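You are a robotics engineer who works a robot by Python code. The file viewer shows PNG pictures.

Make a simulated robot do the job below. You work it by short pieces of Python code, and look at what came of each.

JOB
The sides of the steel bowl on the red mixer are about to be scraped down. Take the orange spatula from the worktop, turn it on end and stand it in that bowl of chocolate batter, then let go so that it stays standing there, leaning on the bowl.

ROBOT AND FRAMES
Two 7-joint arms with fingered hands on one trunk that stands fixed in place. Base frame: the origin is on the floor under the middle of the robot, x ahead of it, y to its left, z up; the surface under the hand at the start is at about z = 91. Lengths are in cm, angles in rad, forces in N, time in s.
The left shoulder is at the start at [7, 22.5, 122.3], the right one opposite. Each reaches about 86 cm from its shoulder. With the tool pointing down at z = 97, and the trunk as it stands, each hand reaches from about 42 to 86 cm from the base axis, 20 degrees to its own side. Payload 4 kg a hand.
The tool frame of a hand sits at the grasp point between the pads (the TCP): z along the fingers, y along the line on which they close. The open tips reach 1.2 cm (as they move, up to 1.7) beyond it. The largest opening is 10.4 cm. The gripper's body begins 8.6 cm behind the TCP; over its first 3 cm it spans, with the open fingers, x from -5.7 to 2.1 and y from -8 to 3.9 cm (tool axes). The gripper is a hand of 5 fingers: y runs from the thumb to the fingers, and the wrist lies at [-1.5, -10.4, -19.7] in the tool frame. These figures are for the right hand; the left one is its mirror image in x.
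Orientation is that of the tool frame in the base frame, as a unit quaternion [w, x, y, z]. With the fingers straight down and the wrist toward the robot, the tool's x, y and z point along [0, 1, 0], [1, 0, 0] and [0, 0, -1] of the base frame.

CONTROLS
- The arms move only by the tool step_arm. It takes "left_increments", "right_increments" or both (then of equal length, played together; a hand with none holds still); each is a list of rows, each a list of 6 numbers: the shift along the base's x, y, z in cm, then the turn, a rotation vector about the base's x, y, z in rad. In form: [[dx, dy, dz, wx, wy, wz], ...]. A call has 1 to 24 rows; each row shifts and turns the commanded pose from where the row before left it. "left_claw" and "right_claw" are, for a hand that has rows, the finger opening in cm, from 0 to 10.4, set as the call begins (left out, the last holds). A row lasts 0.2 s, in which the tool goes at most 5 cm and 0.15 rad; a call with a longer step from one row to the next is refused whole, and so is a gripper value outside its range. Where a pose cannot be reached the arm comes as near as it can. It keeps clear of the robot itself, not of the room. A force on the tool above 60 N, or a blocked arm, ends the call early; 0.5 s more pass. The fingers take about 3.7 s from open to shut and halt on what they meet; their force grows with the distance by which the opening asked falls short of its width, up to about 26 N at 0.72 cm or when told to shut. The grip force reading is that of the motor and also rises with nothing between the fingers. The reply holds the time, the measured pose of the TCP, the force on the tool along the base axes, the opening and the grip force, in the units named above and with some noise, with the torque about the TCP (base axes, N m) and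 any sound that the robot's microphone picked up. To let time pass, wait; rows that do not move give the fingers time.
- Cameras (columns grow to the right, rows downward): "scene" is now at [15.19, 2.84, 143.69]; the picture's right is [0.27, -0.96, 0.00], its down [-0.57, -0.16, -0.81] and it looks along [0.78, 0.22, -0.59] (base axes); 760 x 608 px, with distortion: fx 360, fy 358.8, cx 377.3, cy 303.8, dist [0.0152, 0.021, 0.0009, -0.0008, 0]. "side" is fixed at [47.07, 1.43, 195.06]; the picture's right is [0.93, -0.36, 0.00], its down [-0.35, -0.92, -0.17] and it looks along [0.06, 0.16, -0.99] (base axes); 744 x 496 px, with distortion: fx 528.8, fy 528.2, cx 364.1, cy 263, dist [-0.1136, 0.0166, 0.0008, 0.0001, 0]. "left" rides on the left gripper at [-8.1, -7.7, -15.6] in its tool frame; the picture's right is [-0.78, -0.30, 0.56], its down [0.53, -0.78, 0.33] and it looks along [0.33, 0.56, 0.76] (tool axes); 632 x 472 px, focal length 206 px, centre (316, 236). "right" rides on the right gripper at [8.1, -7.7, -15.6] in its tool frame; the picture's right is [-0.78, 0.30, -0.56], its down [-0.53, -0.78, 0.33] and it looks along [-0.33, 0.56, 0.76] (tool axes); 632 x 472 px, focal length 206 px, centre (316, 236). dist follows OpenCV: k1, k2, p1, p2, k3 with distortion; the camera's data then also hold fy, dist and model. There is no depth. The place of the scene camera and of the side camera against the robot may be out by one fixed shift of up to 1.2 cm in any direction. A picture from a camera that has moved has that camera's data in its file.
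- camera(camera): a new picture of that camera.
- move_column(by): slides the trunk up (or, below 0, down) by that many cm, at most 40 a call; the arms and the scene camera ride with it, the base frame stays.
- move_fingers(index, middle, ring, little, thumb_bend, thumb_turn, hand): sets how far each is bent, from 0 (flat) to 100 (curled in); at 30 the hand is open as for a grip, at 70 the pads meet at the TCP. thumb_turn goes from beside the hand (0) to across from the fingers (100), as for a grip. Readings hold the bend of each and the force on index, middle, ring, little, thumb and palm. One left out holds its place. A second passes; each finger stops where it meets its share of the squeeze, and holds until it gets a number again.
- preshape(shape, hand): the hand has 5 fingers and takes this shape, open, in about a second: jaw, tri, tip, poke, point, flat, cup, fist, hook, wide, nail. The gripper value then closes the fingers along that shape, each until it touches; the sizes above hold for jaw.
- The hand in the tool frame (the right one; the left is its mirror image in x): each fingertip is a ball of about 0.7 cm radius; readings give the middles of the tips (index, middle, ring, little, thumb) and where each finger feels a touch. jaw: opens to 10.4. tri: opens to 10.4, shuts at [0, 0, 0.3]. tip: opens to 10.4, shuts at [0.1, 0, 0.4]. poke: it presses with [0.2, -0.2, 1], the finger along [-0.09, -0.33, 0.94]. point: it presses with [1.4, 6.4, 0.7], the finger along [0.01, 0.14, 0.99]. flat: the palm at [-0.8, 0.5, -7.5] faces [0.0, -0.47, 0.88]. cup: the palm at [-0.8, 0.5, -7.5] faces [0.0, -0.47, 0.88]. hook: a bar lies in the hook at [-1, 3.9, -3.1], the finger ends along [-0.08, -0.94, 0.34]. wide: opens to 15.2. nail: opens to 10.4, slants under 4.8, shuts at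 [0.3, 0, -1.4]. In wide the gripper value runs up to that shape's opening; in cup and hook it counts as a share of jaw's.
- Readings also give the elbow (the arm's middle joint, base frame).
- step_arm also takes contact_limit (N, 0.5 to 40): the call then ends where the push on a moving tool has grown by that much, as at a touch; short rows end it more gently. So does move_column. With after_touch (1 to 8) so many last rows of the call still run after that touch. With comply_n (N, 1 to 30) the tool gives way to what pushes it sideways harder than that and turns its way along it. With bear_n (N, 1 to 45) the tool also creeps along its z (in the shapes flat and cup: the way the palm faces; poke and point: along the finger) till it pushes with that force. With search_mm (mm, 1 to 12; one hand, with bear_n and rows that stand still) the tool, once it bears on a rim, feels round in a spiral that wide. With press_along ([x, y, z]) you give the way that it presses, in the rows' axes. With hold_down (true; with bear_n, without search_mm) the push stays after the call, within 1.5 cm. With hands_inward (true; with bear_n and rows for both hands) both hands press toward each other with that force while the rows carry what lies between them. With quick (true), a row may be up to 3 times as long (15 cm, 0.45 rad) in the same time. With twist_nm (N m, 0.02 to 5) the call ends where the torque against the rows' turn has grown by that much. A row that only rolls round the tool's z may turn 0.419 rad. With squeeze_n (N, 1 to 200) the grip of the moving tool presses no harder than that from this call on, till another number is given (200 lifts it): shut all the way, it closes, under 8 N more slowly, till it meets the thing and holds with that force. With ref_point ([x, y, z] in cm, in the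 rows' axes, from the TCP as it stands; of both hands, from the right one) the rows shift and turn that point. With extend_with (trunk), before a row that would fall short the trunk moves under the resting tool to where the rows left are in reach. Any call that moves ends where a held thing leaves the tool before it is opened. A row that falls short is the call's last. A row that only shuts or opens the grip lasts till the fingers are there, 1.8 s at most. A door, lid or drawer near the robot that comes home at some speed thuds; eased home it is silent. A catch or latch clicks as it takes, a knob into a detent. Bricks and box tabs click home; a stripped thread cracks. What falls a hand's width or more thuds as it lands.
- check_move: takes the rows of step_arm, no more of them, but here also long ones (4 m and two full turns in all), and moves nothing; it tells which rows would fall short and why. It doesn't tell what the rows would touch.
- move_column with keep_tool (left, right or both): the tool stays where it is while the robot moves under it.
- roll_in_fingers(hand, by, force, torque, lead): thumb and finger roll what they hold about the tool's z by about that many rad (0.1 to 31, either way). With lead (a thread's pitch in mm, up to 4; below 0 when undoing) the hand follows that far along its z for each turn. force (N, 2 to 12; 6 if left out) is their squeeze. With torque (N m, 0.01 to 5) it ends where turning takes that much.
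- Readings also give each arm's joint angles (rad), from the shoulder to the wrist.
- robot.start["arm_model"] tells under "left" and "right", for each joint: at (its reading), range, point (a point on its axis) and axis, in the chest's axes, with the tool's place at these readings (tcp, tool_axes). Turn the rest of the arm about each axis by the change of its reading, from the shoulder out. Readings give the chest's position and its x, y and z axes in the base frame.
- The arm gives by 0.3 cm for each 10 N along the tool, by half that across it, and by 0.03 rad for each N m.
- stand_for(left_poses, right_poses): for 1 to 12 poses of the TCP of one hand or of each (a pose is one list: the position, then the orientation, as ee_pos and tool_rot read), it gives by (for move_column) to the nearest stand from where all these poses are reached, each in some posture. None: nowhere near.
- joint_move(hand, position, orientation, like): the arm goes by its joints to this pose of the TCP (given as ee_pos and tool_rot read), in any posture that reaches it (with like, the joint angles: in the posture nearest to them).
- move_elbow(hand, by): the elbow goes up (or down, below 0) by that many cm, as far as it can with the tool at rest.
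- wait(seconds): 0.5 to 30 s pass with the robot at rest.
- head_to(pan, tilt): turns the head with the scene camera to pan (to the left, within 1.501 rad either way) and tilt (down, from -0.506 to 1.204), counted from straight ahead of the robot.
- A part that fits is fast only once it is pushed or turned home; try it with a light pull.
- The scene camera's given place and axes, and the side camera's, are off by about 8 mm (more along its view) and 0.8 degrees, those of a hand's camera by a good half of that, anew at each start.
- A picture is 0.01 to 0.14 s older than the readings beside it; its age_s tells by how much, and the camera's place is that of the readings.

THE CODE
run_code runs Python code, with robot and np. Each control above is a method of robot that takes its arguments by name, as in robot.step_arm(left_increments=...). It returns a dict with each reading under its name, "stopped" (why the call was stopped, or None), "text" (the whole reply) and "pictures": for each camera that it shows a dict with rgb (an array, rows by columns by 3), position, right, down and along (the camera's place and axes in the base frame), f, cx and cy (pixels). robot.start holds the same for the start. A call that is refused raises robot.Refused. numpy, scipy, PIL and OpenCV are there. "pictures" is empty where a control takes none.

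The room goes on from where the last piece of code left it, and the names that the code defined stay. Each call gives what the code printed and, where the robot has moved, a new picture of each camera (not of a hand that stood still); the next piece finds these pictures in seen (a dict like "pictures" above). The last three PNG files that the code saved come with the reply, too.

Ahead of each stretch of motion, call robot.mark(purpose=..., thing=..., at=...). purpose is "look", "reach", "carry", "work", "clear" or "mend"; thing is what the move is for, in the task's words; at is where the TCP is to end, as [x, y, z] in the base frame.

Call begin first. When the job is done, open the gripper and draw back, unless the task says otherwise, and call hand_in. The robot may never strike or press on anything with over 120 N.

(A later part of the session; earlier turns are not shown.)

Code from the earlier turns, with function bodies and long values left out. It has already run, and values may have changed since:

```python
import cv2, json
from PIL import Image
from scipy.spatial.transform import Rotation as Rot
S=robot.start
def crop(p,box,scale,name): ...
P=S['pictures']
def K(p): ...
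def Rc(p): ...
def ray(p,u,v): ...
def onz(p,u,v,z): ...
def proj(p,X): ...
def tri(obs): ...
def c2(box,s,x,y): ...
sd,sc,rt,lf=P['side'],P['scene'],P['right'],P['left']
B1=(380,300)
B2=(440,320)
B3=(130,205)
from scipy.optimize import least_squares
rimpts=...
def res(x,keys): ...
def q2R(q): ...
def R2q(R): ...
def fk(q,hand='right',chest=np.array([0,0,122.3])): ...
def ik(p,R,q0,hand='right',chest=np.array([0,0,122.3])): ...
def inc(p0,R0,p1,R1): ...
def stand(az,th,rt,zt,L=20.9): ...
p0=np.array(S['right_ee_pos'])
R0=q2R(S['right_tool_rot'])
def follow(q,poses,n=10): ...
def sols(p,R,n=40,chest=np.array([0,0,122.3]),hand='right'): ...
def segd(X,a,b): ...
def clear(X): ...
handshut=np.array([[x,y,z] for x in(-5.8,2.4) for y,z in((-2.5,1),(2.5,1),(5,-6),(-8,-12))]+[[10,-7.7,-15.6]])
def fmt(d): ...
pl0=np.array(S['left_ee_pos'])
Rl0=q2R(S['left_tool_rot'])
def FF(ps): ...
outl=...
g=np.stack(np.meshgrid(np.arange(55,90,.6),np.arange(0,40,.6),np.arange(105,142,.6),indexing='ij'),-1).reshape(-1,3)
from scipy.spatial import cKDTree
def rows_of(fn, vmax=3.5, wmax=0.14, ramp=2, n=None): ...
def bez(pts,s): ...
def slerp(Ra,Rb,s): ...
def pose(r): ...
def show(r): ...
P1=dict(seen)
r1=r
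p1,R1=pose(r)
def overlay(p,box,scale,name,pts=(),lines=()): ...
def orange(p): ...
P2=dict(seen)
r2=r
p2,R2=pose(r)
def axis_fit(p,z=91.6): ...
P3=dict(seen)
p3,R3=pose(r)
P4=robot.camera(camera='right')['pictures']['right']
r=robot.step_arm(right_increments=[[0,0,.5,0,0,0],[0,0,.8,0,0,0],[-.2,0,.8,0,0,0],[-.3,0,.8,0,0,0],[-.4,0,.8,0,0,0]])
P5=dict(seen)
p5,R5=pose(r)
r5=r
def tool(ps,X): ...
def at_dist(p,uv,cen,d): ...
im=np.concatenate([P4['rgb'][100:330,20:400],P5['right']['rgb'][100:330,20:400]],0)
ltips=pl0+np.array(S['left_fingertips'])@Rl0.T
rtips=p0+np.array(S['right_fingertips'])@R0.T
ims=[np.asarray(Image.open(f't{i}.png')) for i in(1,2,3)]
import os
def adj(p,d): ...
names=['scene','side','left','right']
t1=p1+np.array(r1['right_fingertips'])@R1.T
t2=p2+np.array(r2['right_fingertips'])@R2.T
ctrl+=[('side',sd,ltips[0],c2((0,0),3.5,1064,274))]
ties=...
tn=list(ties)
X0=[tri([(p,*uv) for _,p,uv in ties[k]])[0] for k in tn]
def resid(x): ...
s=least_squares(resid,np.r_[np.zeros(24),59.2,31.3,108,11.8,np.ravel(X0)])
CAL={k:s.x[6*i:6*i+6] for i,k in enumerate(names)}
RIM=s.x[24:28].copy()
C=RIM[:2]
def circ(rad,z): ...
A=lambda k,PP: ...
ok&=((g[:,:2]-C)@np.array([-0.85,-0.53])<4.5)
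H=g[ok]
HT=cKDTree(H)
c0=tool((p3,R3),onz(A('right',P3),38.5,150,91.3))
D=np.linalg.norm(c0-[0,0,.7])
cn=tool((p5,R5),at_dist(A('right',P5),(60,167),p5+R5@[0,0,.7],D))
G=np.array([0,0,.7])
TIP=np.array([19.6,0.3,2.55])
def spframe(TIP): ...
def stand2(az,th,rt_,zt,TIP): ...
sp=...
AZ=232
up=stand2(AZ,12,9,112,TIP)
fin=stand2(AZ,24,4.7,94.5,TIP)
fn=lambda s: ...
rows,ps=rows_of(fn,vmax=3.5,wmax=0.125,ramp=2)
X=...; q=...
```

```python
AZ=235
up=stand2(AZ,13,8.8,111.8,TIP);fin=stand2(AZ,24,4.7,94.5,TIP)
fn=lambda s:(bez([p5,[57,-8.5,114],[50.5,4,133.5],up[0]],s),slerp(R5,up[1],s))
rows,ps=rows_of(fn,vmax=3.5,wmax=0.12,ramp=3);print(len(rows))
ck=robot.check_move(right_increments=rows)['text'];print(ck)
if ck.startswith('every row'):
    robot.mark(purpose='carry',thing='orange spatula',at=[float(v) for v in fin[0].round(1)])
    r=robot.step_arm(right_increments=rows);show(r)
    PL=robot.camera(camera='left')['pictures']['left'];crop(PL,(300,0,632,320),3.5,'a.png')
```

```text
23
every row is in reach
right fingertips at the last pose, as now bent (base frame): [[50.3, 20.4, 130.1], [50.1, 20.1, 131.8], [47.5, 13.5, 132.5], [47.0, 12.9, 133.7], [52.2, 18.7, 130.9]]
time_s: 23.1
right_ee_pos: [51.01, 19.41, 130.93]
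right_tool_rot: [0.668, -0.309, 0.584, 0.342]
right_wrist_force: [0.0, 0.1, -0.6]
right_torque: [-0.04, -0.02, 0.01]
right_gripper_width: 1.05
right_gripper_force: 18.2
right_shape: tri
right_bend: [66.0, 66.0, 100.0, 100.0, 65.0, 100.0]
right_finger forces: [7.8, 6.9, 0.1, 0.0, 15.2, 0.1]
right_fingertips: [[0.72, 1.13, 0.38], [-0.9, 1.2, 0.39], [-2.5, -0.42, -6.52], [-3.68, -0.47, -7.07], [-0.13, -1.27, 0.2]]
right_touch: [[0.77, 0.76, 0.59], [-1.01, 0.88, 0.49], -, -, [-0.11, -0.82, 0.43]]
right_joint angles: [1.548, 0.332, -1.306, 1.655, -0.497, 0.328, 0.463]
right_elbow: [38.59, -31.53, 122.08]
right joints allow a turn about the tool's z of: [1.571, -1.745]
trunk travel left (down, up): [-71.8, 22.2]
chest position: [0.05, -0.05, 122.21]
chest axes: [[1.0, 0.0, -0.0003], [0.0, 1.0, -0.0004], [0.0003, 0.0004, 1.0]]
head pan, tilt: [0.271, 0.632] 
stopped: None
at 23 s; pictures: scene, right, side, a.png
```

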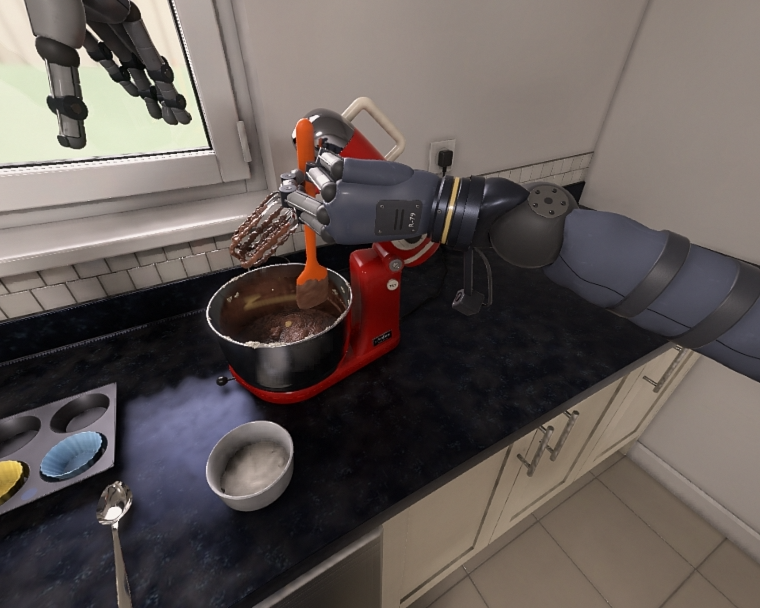

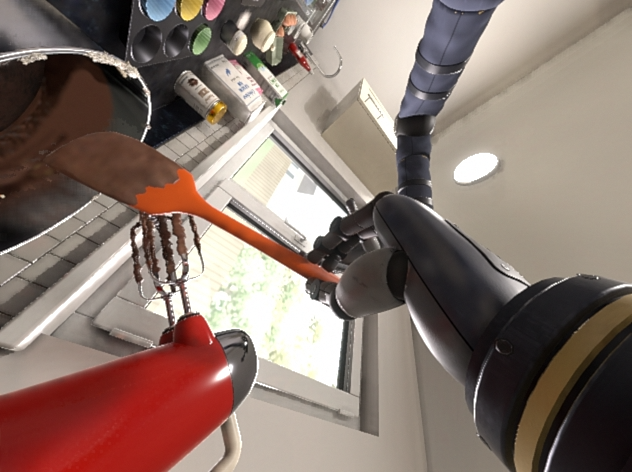

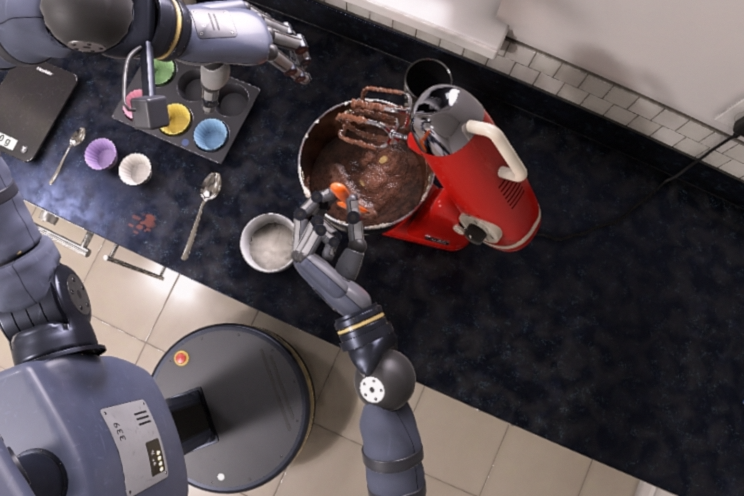

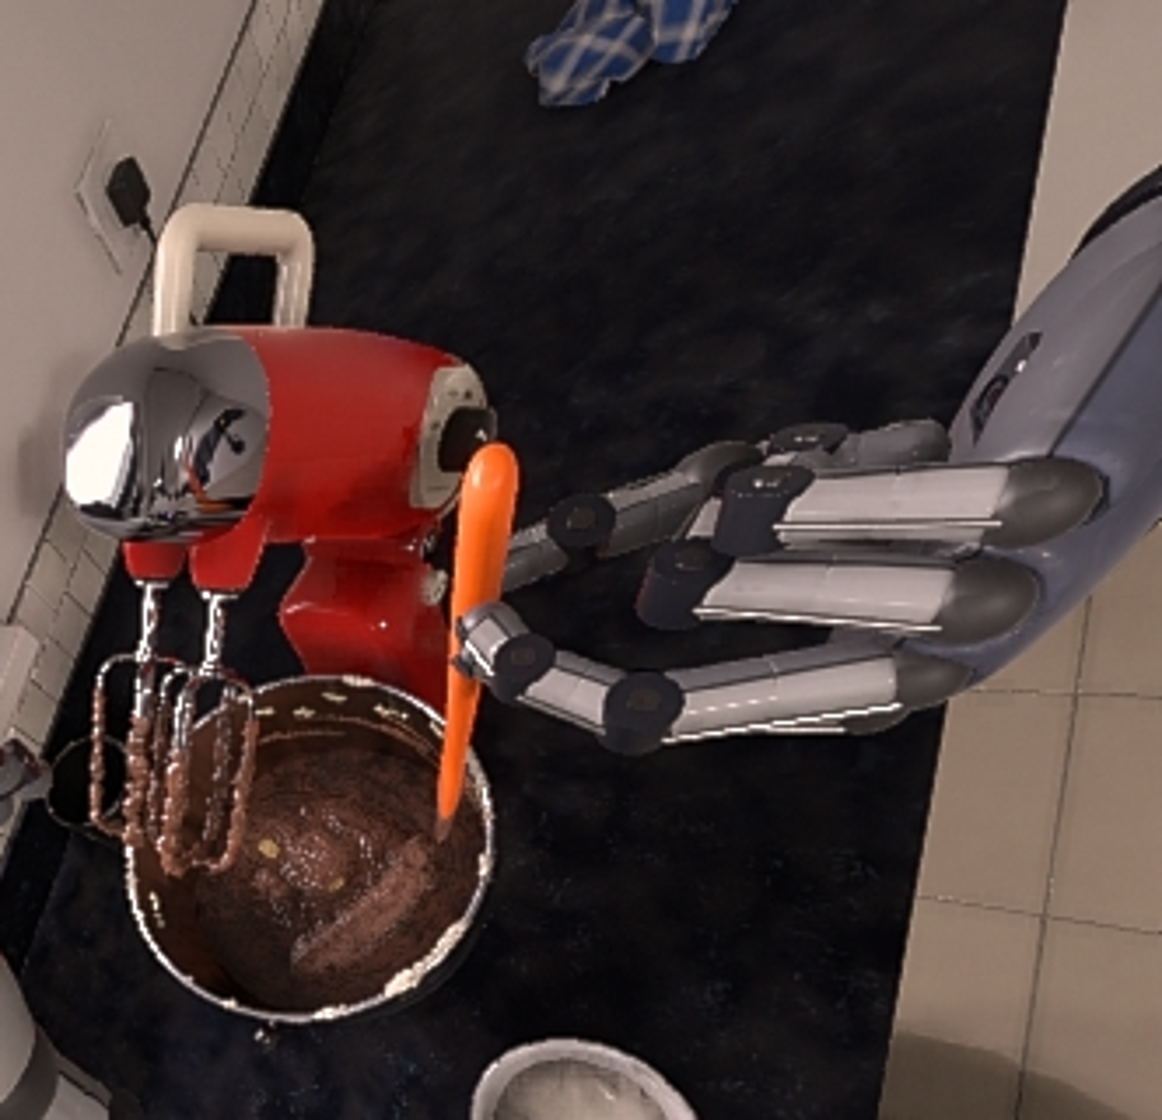

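```python
P6=dict(seen);P6['left']=PL;p6,R6=pose(r);r6=r
cn=tool((p6,R6),at_dist(A('right',P6),(45,157),p6+R6@G,D));print('corner',cn)
TIP=np.array([19.7,cn[1]+2.3,cn[2]])
def outline(p,R,TIP):
    o=np.array([[-5.9,0,0],[-5,1,0],[0,1,0],[10.5,.6,0],[13.5,2.5,0],[18.5,2.4,0],[19.8,0,0],[19.5,-2.4,0],[13.5,-2.5,0],[10.5,-.6,0],[0,-1,0],[-5,-1,0],[-5.9,0,0]])
    return p+(G+o@spframe(TIP).T)@R.T
o=outline(p6,R6,TIP);tp=p6+R6@TIP;print(tp,np.linalg.norm(tp[:2]-C))
overlay(A('scene',P6),(190,100,520,380),4,'a.png',[p6+R6@[8.1,-7.7,-15.6]],[o,circ(RIM[3],RIM[2])])
overlay(A('left',P6),(320,110,480,300),6,'b.png',[],[o,circ(RIM[3],RIM[2])])
rimv=circ(RIM[3],RIM[2])
overlay(A('right',P6),(0,20,360,330),3.5,'c.png',[],[o,rimv])
```

```text
corner [19.165 -2.295  1.184]
[ 53.329  22.267 111.54 ] 10.112615467141426
at 23 s; pictures: a.png, b.png, c.png
```

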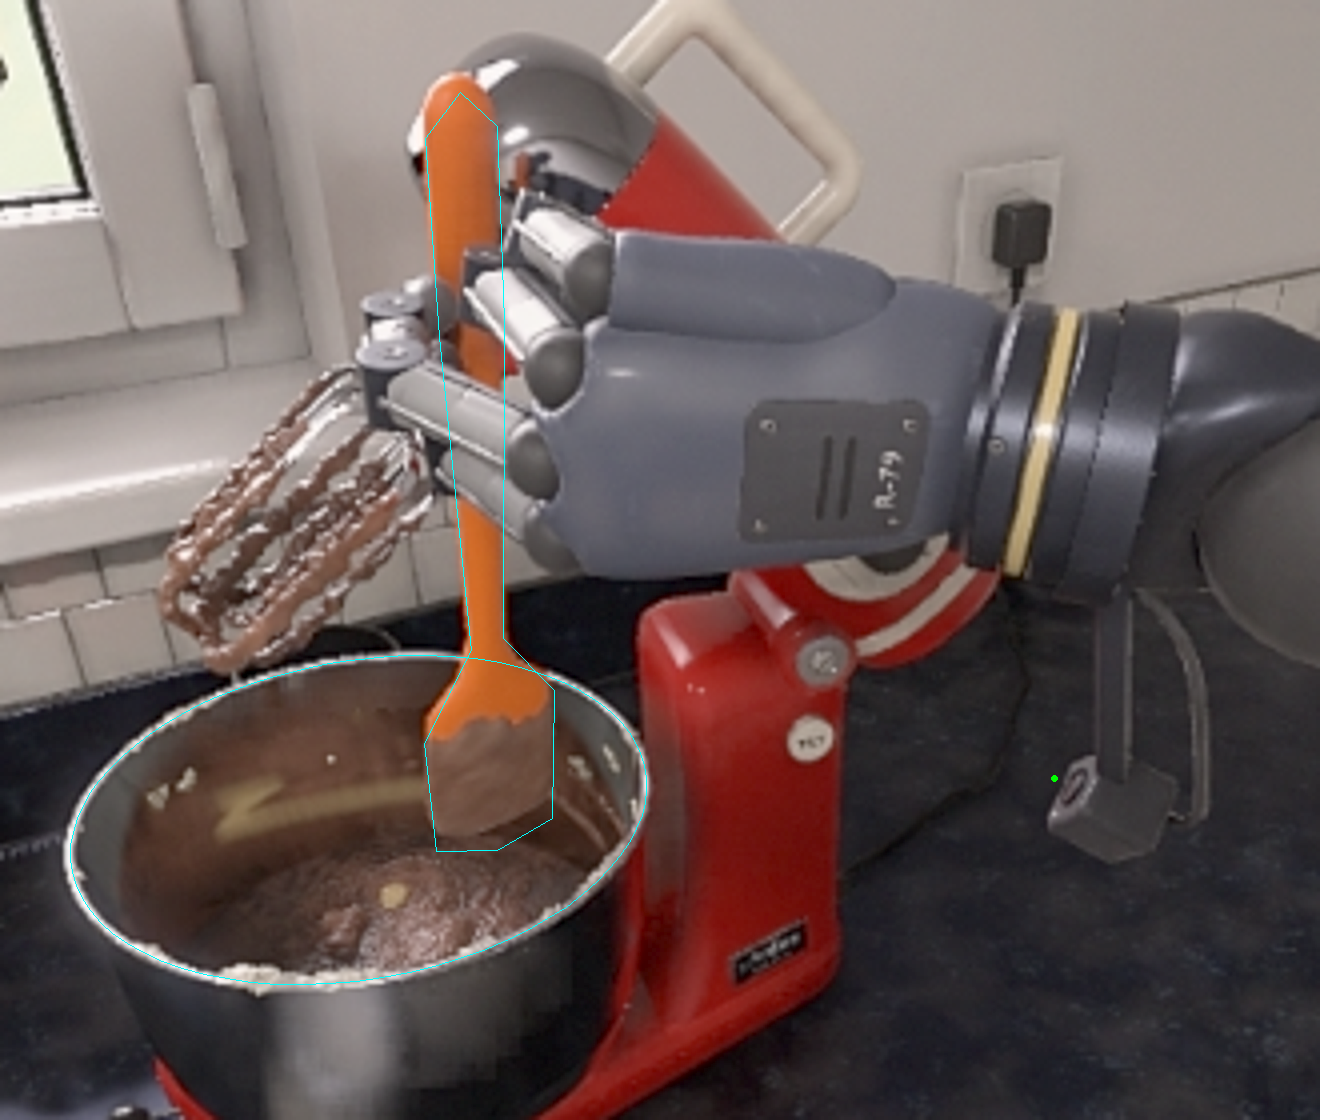

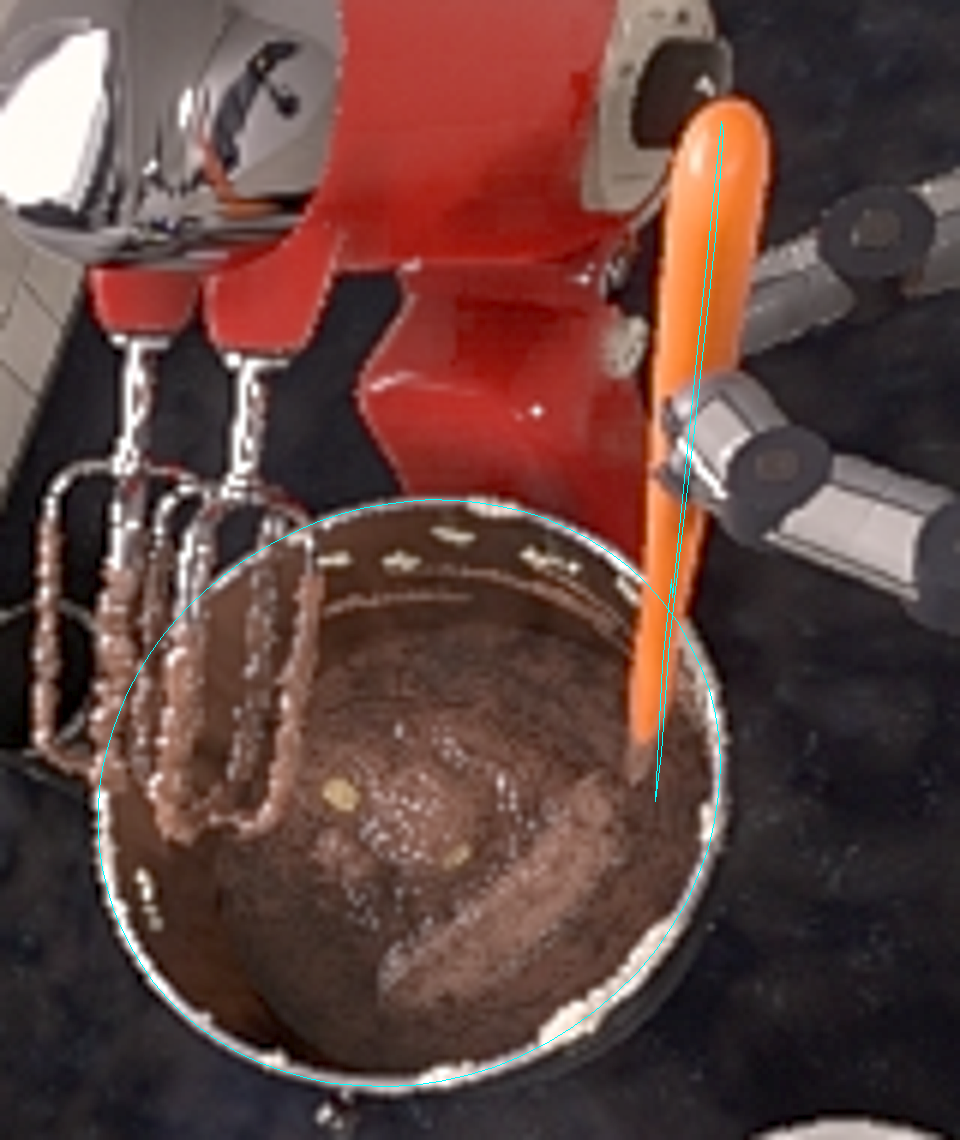

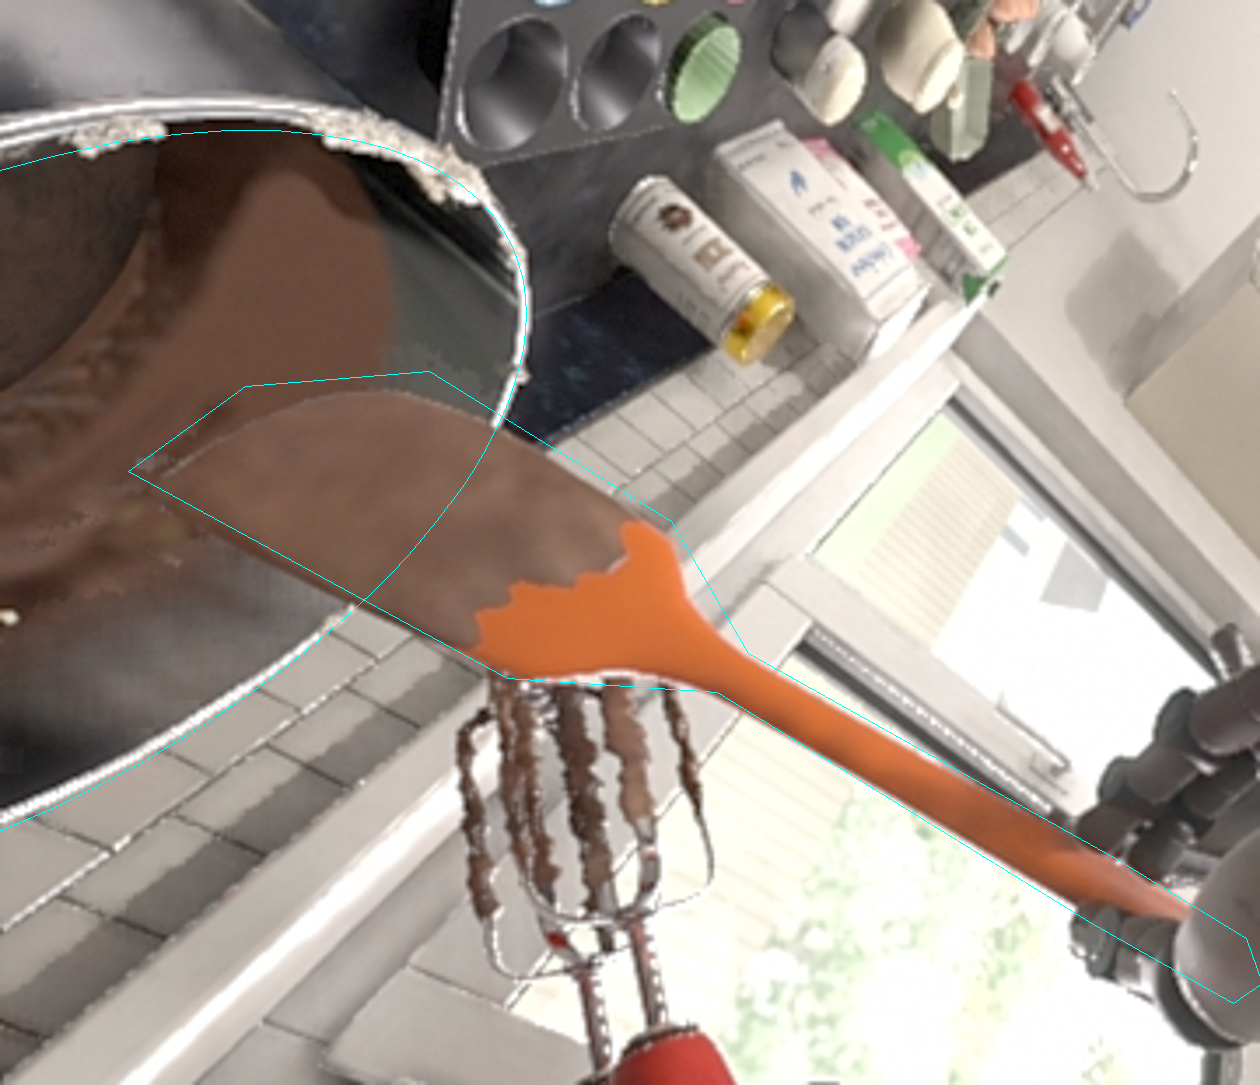

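```python
TIP=np.array([19.5,0,1.5]);TH=21.5
rline=lambda z:10.1-(108.3-z)*np.tan(np.radians(TH))
mid=stand2(AZ,TH,rline(100.5),100.5,TIP)
tA=up[0]+up[1]@TIP;tB=mid[0]+mid[1]@TIP
rv=np.array([np.cos(np.radians(AZ)),np.sin(np.radians(AZ)),0])
def fn(s):
    R=slerp(up[1],mid[1],s);return bez([tA,np.r_[C,109.5]+7.5*rv,np.r_[C,103.5]+7.6*rv,tB],s)-R@TIP,R
rows,ps=rows_of(fn,vmax=1.9,ramp=1)
for p,R in ps:
    t=p+R@TIP;gq=p+R@G;k=(108.3-t[2])/(gq[2]-t[2]);print(t.round(1),round(np.linalg.norm((t+max(k,0)*(gq-t))[:2]-C),1))
ax=mid[1]@spframe(TIP)[:,0]
rows2=[[*map(float,ax*d),0,0,0] for d in [.5]*8+[.35]*11]
ck=robot.check_move(right_increments=rows+[[*map(float,ax*7.85),0,0,0]])['text'];print(ck)
if ck.startswith('every row'):
    r=robot.step_arm(right_increments=rows);print(r['right_ee_pos'],r['right_wrist_force'],r['stopped'])
    if not r['stopped']:
        r=robot.step_arm(right_increments=rows2,contact_limit=2.5)
    show(r);p,R=pose(r);print('tip',p+R@TIP)
    PL=robot.camera(camera='left')['pictures']['left'];overlay(adj(PL,CAL['left']),(320,140,520,320),6,'a.png',[],[outline(p,R,TIP)])
```

```text
[ 53.5  22.5 111.8] 9.9
[ 53.8  23.  111. ] 9.2
[ 54.1  23.7 109.3] 8.5
[ 54.3  24.1 107.7] 8.2
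[ 54.5  24.4 106.1] 8.4
[ 54.6  24.6 104.4] 8.7
[ 54.7  24.7 102.8] 9.2
[ 54.8  24.9 101.3] 9.8
[ 54.9  25.  100.5] 10.1
every row is in reach
right fingertips at the last pose, as now bent (base frame): [[51.6, 22.0, 110.5], [51.2, 21.6, 112.1], [48.5, 14.9, 111.4], [48.0, 14.1, 112.3], [53.3, 20.3, 111.3]]
[50.32, 18.58, 118.38] [-0.2, 0.2, -0.4] None
time_s: 28.5
right_ee_pos: [51.67, 20.31, 112.99]
right_tool_rot: [0.722, -0.269, 0.517, 0.372]
right_wrist_force: [-0.3, -0.4, -1.2]
right_torque: [0.01, 0.01, 0.02]
right_gripper_width: 1.03
right_gripper_force: 17.5
right_shape: tri
right_bend: [67.0, 66.0, 100.0, 100.0, 65.0, 100.0]
right_finger forces: [7.3, 7.5, 0.1, 0.1, 15.4, 0.0]
right_fingertips: [[0.72, 1.13, 0.38], [-0.96, 1.31, 0.42], [-2.5, -0.42, -6.52], [-3.68, -0.47, -7.07], [-0.13, -1.27, 0.2]]
right_touch: [[0.79, 0.73, 0.62], [-1.01, 0.79, 0.44], -, -, [-0.11, -0.77, 0.41]]
right_joint angles: [0.88, 0.194, -1.063, 1.518, -0.609, 0.555, -0.168]
right_elbow: [32.69, -27.15, 102.19]
right joints allow a turn about the tool's z of: [1.396, -1.571]
trunk travel left (down, up): [-71.8, 22.2]
chest position: [0.03, -0.09, 122.21]
chest axes: [[1.0, 0.0, -0.0001], [0.0, 1.0, -0.0001], [0.0001, 0.0001, 1.0]]
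head pan, tilt: [0.271, 0.632]
stopped in row 15 (right hand): the force on the tool changed by as much as was asked; the commanded pose now lies on the row's line, as far along as the tool got 
stopped: stopped in row 15 (right hand): the force on the tool changed by as much as was asked; the commanded pose now lies on the row's line, as far along as the tool got
tip [56.158 26.525 94.997]
at 29 s; pictures: scene, right, side, a.png
```

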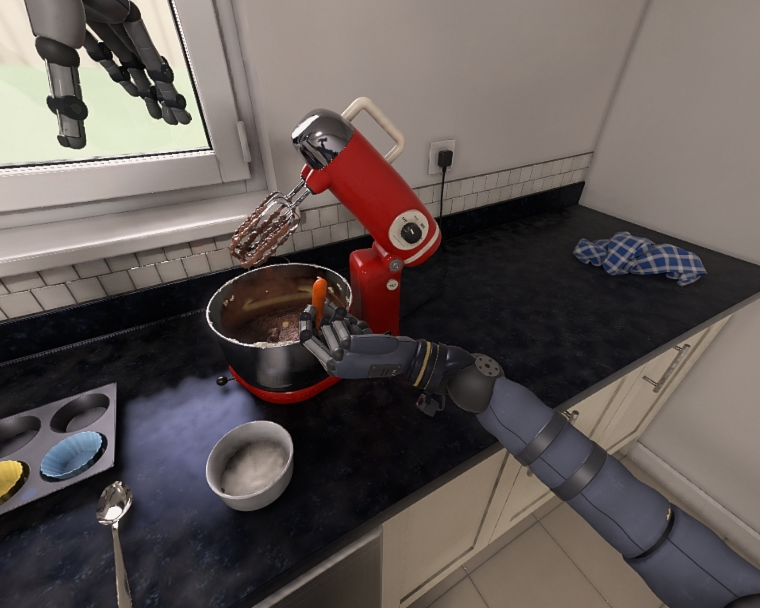

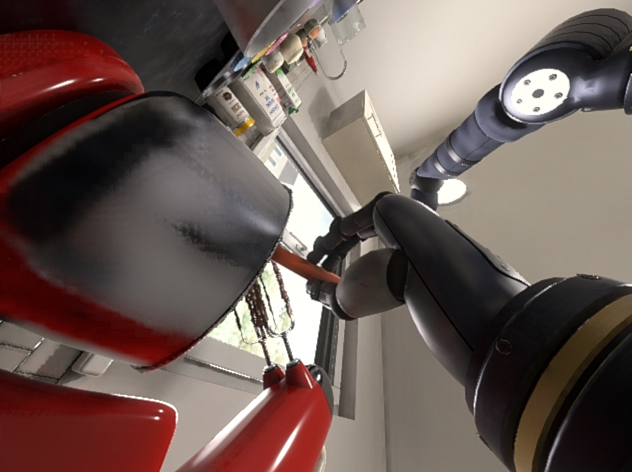

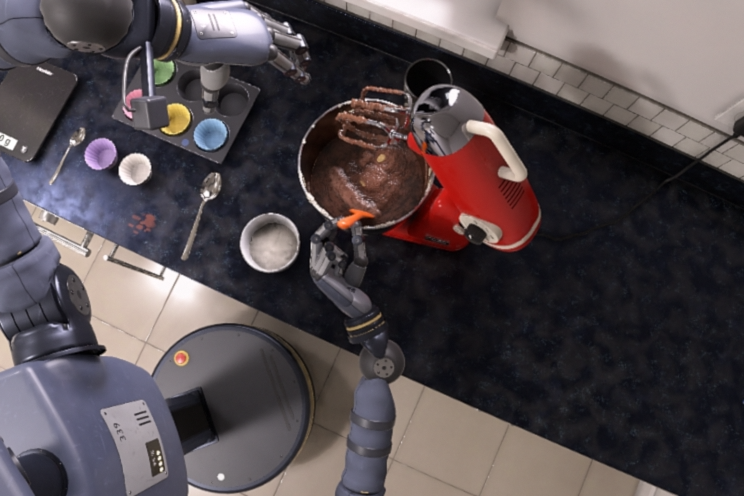

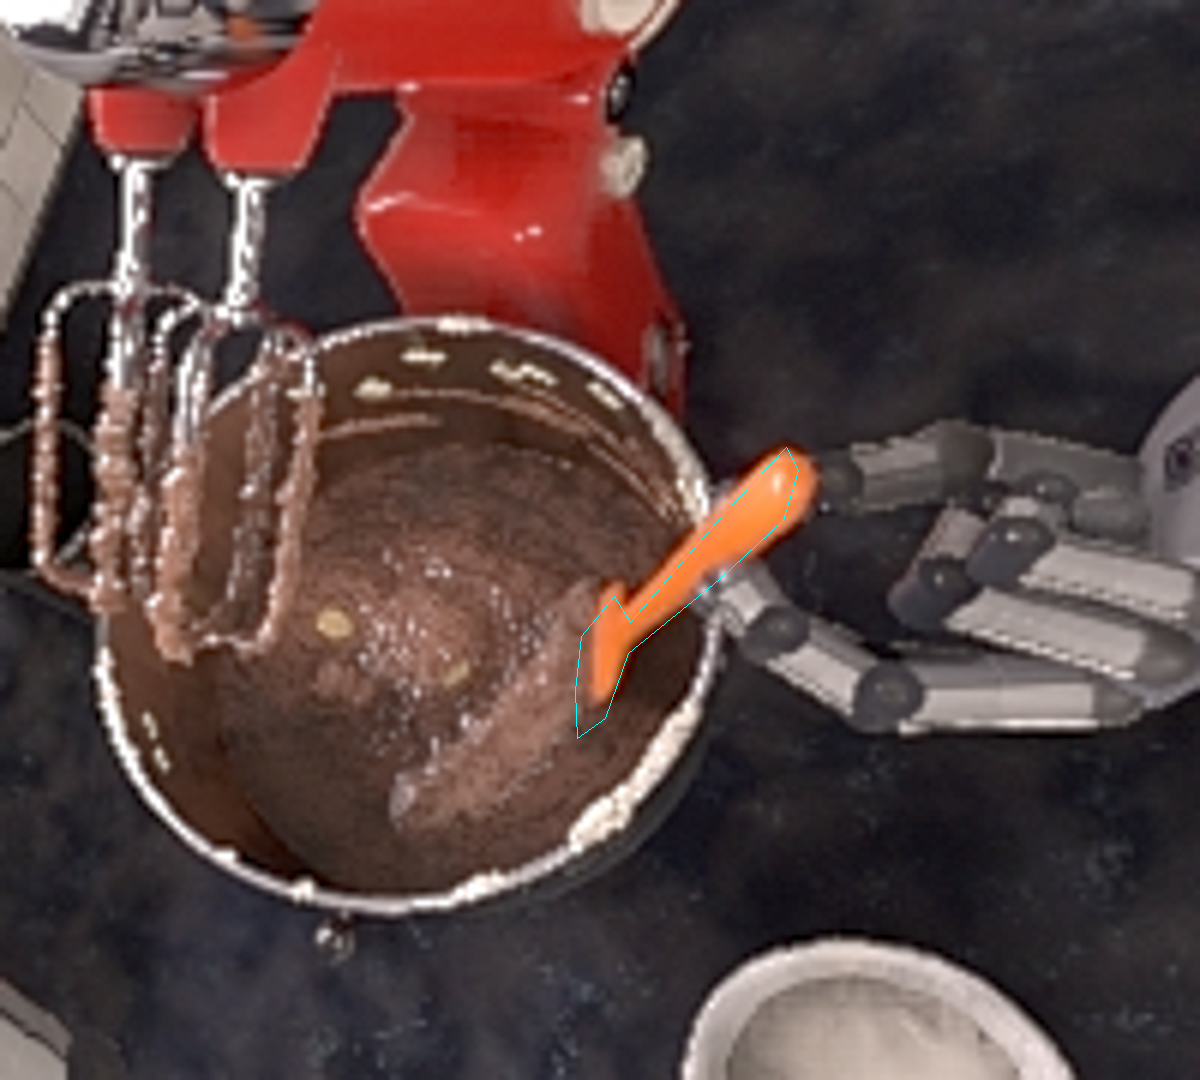

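```python
p7,R7=pose(r);P7=dict(seen)
w=np.cross([0,0,1.],rv)
ref=R7@TIP
end=p7+ref-Rot.from_rotvec(w*0.05).as_matrix()@ref+[0,0,-.2]
robot.mark(purpose='carry',thing='orange spatula',at=[float(v) for v in end.round(1)])
r=robot.step_arm(right_increments=[[0,0,-0.04,*map(float,w*0.01)]]*5,ref_point=[float(v) for v in ref],contact_limit=3)
show(r);p,R=pose(r);print('tip',p+R@TIP)
PL=robot.camera(camera='left')['pictures']['left'];overlay(adj(PL,CAL['left']),(380,180,500,300),8,'a.png')
```

```text
time_s: 30.0
right_ee_pos: [51.13, 19.5, 112.55]
right_tool_rot: [0.736, -0.256, 0.497, 0.381]
right_wrist_force: [1.1, 1.6, 0.2]
right_torque: [0.07, -0.01, 0.0]
right_gripper_width: 1.03
right_gripper_force: 17.7
right_shape: tri
right_bend: [67.0, 66.0, 100.0, 100.0, 65.0, 100.0]
right_finger forces: [6.4, 8.1, 0.1, 0.0, 14.6, 0.0]
right_fingertips: [[0.72, 1.13, 0.38], [-0.96, 1.31, 0.42], [-2.5, -0.42, -6.52], [-3.68, -0.47, -7.07], [-0.13, -1.27, 0.2]]
right_touch: [[0.76, 0.72, 0.58], [-0.99, 0.82, 0.52], -, -, [-0.23, -0.78, 0.42]]
right_joint angles: [0.812, 0.19, -1.014, 1.522, -0.6, 0.604, -0.251]
right_elbow: [31.3, -26.94, 100.7]
right joints allow a turn about the tool's z of: [1.396, -1.745]
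trunk travel left (down, up): [-71.8, 22.2]
chest position: [0.04, -0.07, 122.21]
chest axes: [[1.0, 0.0001, -0.0002], [-0.0001, 1.0, -0.0003], [0.0002, 0.0003, 1.0]]
head pan, tilt: [0.271, 0.632] 
stopped: None
tip [56.131 26.612 95.031]
at 30 s; pictures: scene, right, side, a.png
```

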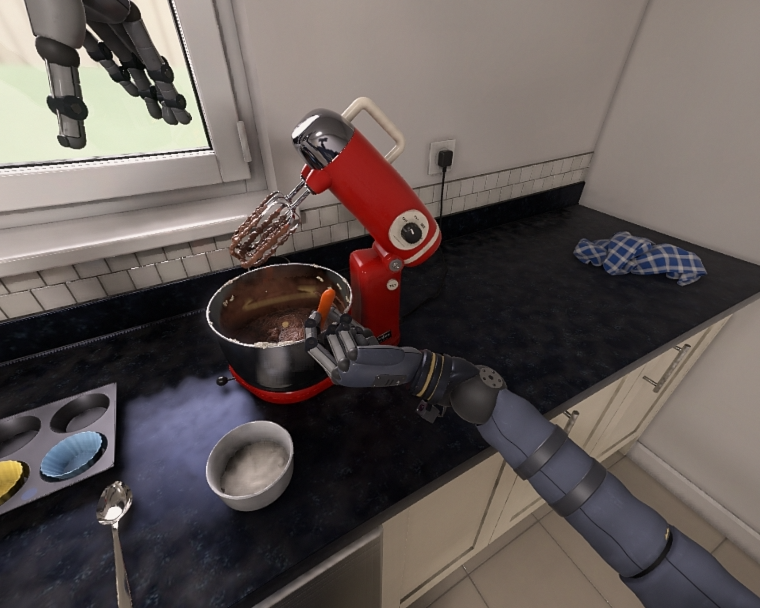

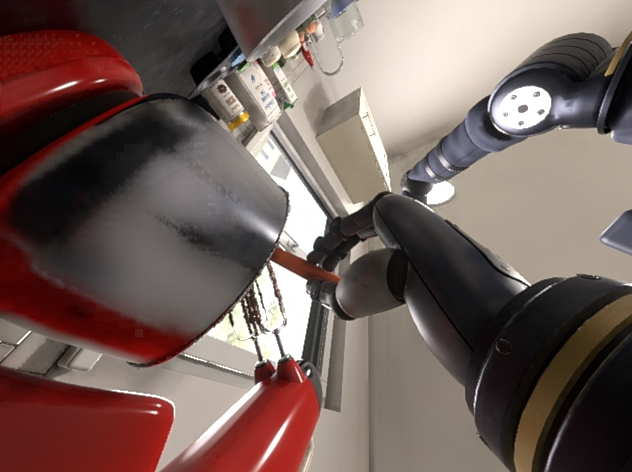

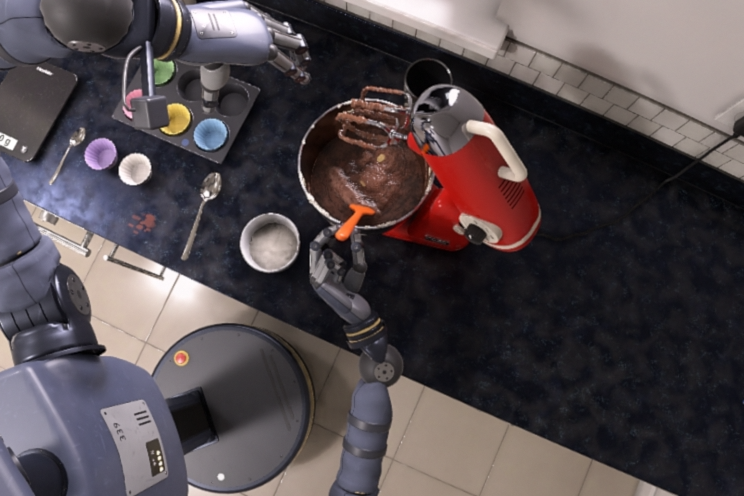

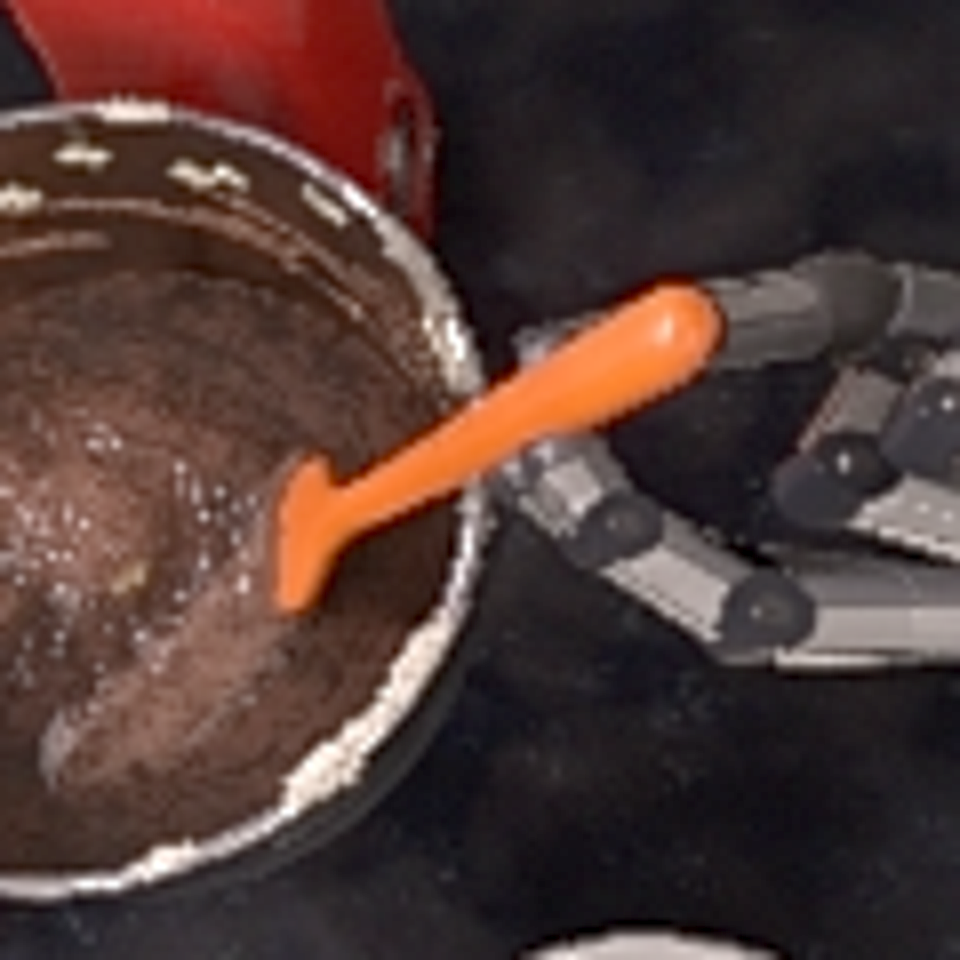

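```python
P8=dict(seen);P8['left']=PL;p8,R8=pose(r)
for dz in (1.5,2.2,2.9):
    T=np.array([19.45,0,dz]);o=outline(p8,R8,T);a=R8@spframe(T)[:,0]
    print(dz,p8+R8@T,np.degrees(np.arccos(-a[2])))
os_=[outline(p8,R8,np.array([19.45,0,dz])) for dz in(2.6,)]
overlay(A('left',P8),(380,180,500,300),8,'a.png',[],os_+[rimv])
overlay(A('side',P8),(290,140,440,270),7,'b.png',[],os_+[rimv])
overlay(A('side',P7),(290,140,440,270),7,'c.png',[],[outline(p7,R7,TIP),rimv])
```

```text
1.5 [56.121 26.596 95.078] 24.35121264511481
2.2 [56.496 27.126 95.34 ] 26.40585018228224
2.9 [56.872 27.655 95.602] 28.449193093188743
at 30 s; pictures: a.png, b.png, c.png
```

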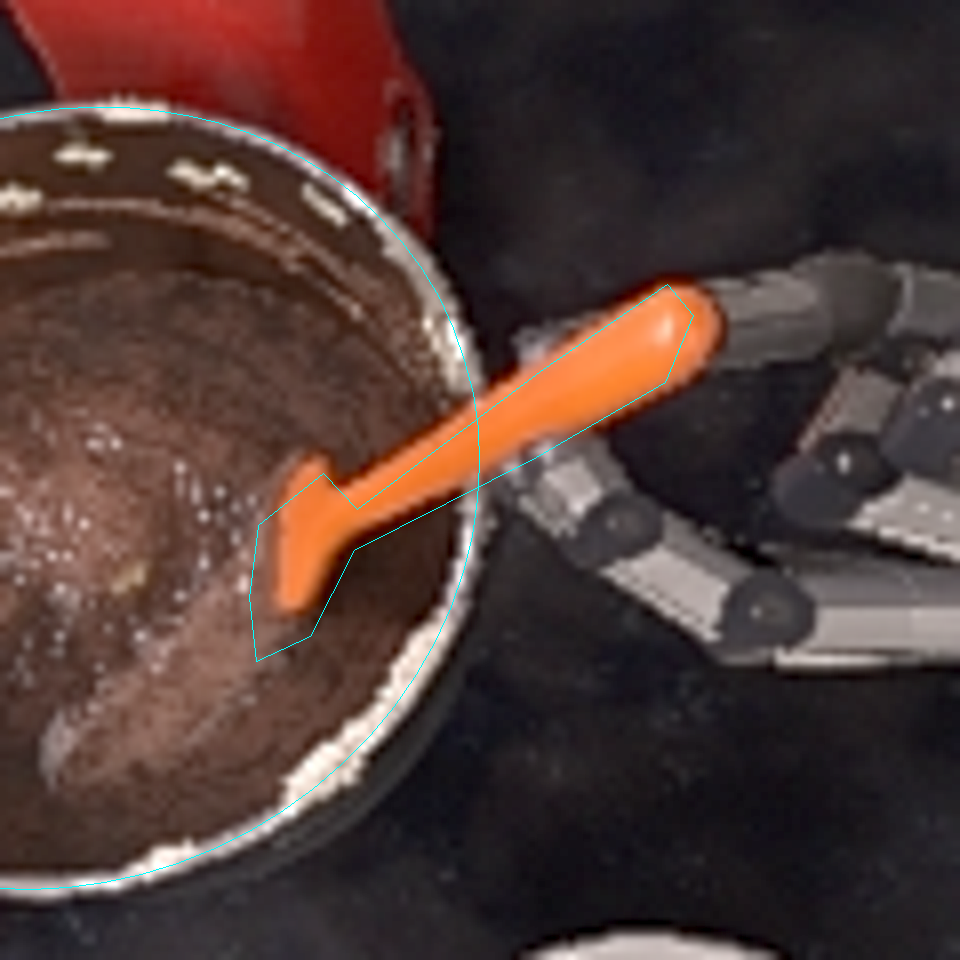

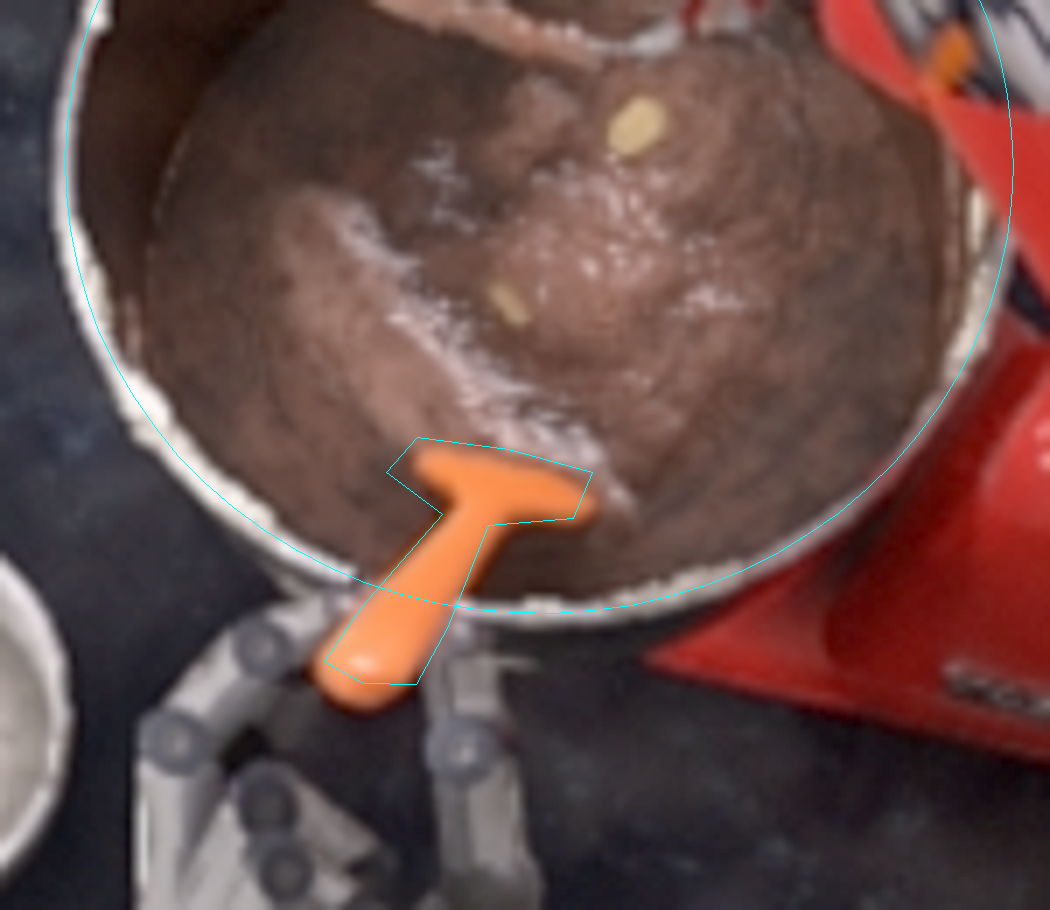

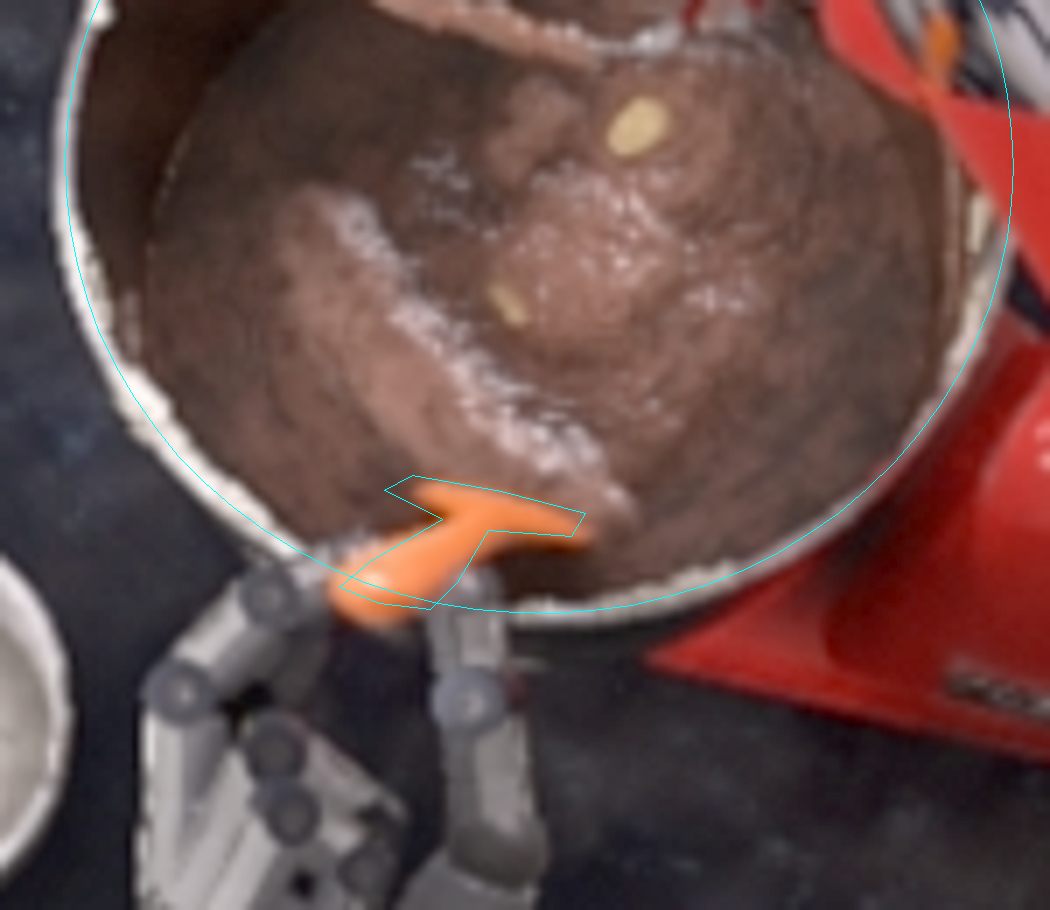

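```python
d=-0.42*rv+np.array([0,0,-0.36])
robot.mark(purpose='carry',thing='orange spatula',at=[float(v) for v in (p8+d).round(1)])
r=robot.step_arm(right_increments=[[*map(float,d/3),0,0,0]]*3,contact_limit=3)
print(r['right_ee_pos'],r['right_wrist_force'],r['right_torque'],r['stopped'])
pc,Rc_=pose(r);pend=pc+14*rv+np.array([0,0,5])
robot.mark(purpose='clear',thing='orange spatula',at=[float(v) for v in pend.round(1)])
r=robot.step_arm(right_increments=[[0]*6]*6,right_claw=5.0);show(r)
PL=robot.camera(camera='left')['pictures']['left'];overlay(adj(PL,CAL['left']),(380,180,500,300),8,'a.png')
```

```text
[51.33, 19.98, 112.18] [-0.9, -0.7, 1.4] [0.04, -0.01, 0.01] None
time_s: 33.5
right_ee_pos: [51.47, 19.86, 112.13]
right_tool_rot: [0.736, -0.257, 0.497, 0.381]
right_wrist_force: [0.1, -0.3, -1.2]
right_mean force: [-0.17, 0.12, 0.47]
right_torque: [-0.01, -0.01, -0.05]
right_gripper_width: 5.03
right_gripper_force: 0.1
right_shape: tri
right_bend: [51.0, 51.0, 95.0, 96.0, 50.0, 100.0]
right_finger forces: [0.1, 0.0, 0.0, 0.0, 0.0, 0.0]
right_fingertips: [[0.92, 3.2, 0.45], [-0.92, 3.14, 0.48], [-2.57, -0.71, -5.67], [-3.73, -0.87, -6.24], [0.06, -3.31, 0.27]]
right_joint angles: [0.81, 0.175, -1.014, 1.496, -0.602, 0.614, -0.264]
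right_elbow: [31.66, -26.46, 100.49]
right joints allow a turn about the tool's z of: [1.396, -1.745]
trunk travel left (down, up): [-71.8, 22.2]
chest position: [0.04, -0.08, 122.21]
chest axes: [[1.0, 0.0, -0.0001], [0.0, 1.0, -0.0002], [0.0001, 0.0002, 1.0]]
head pan, tilt: [0.271, 0.632] 
stopped: None
at 34 s; pictures: scene, right, side, a.png
```

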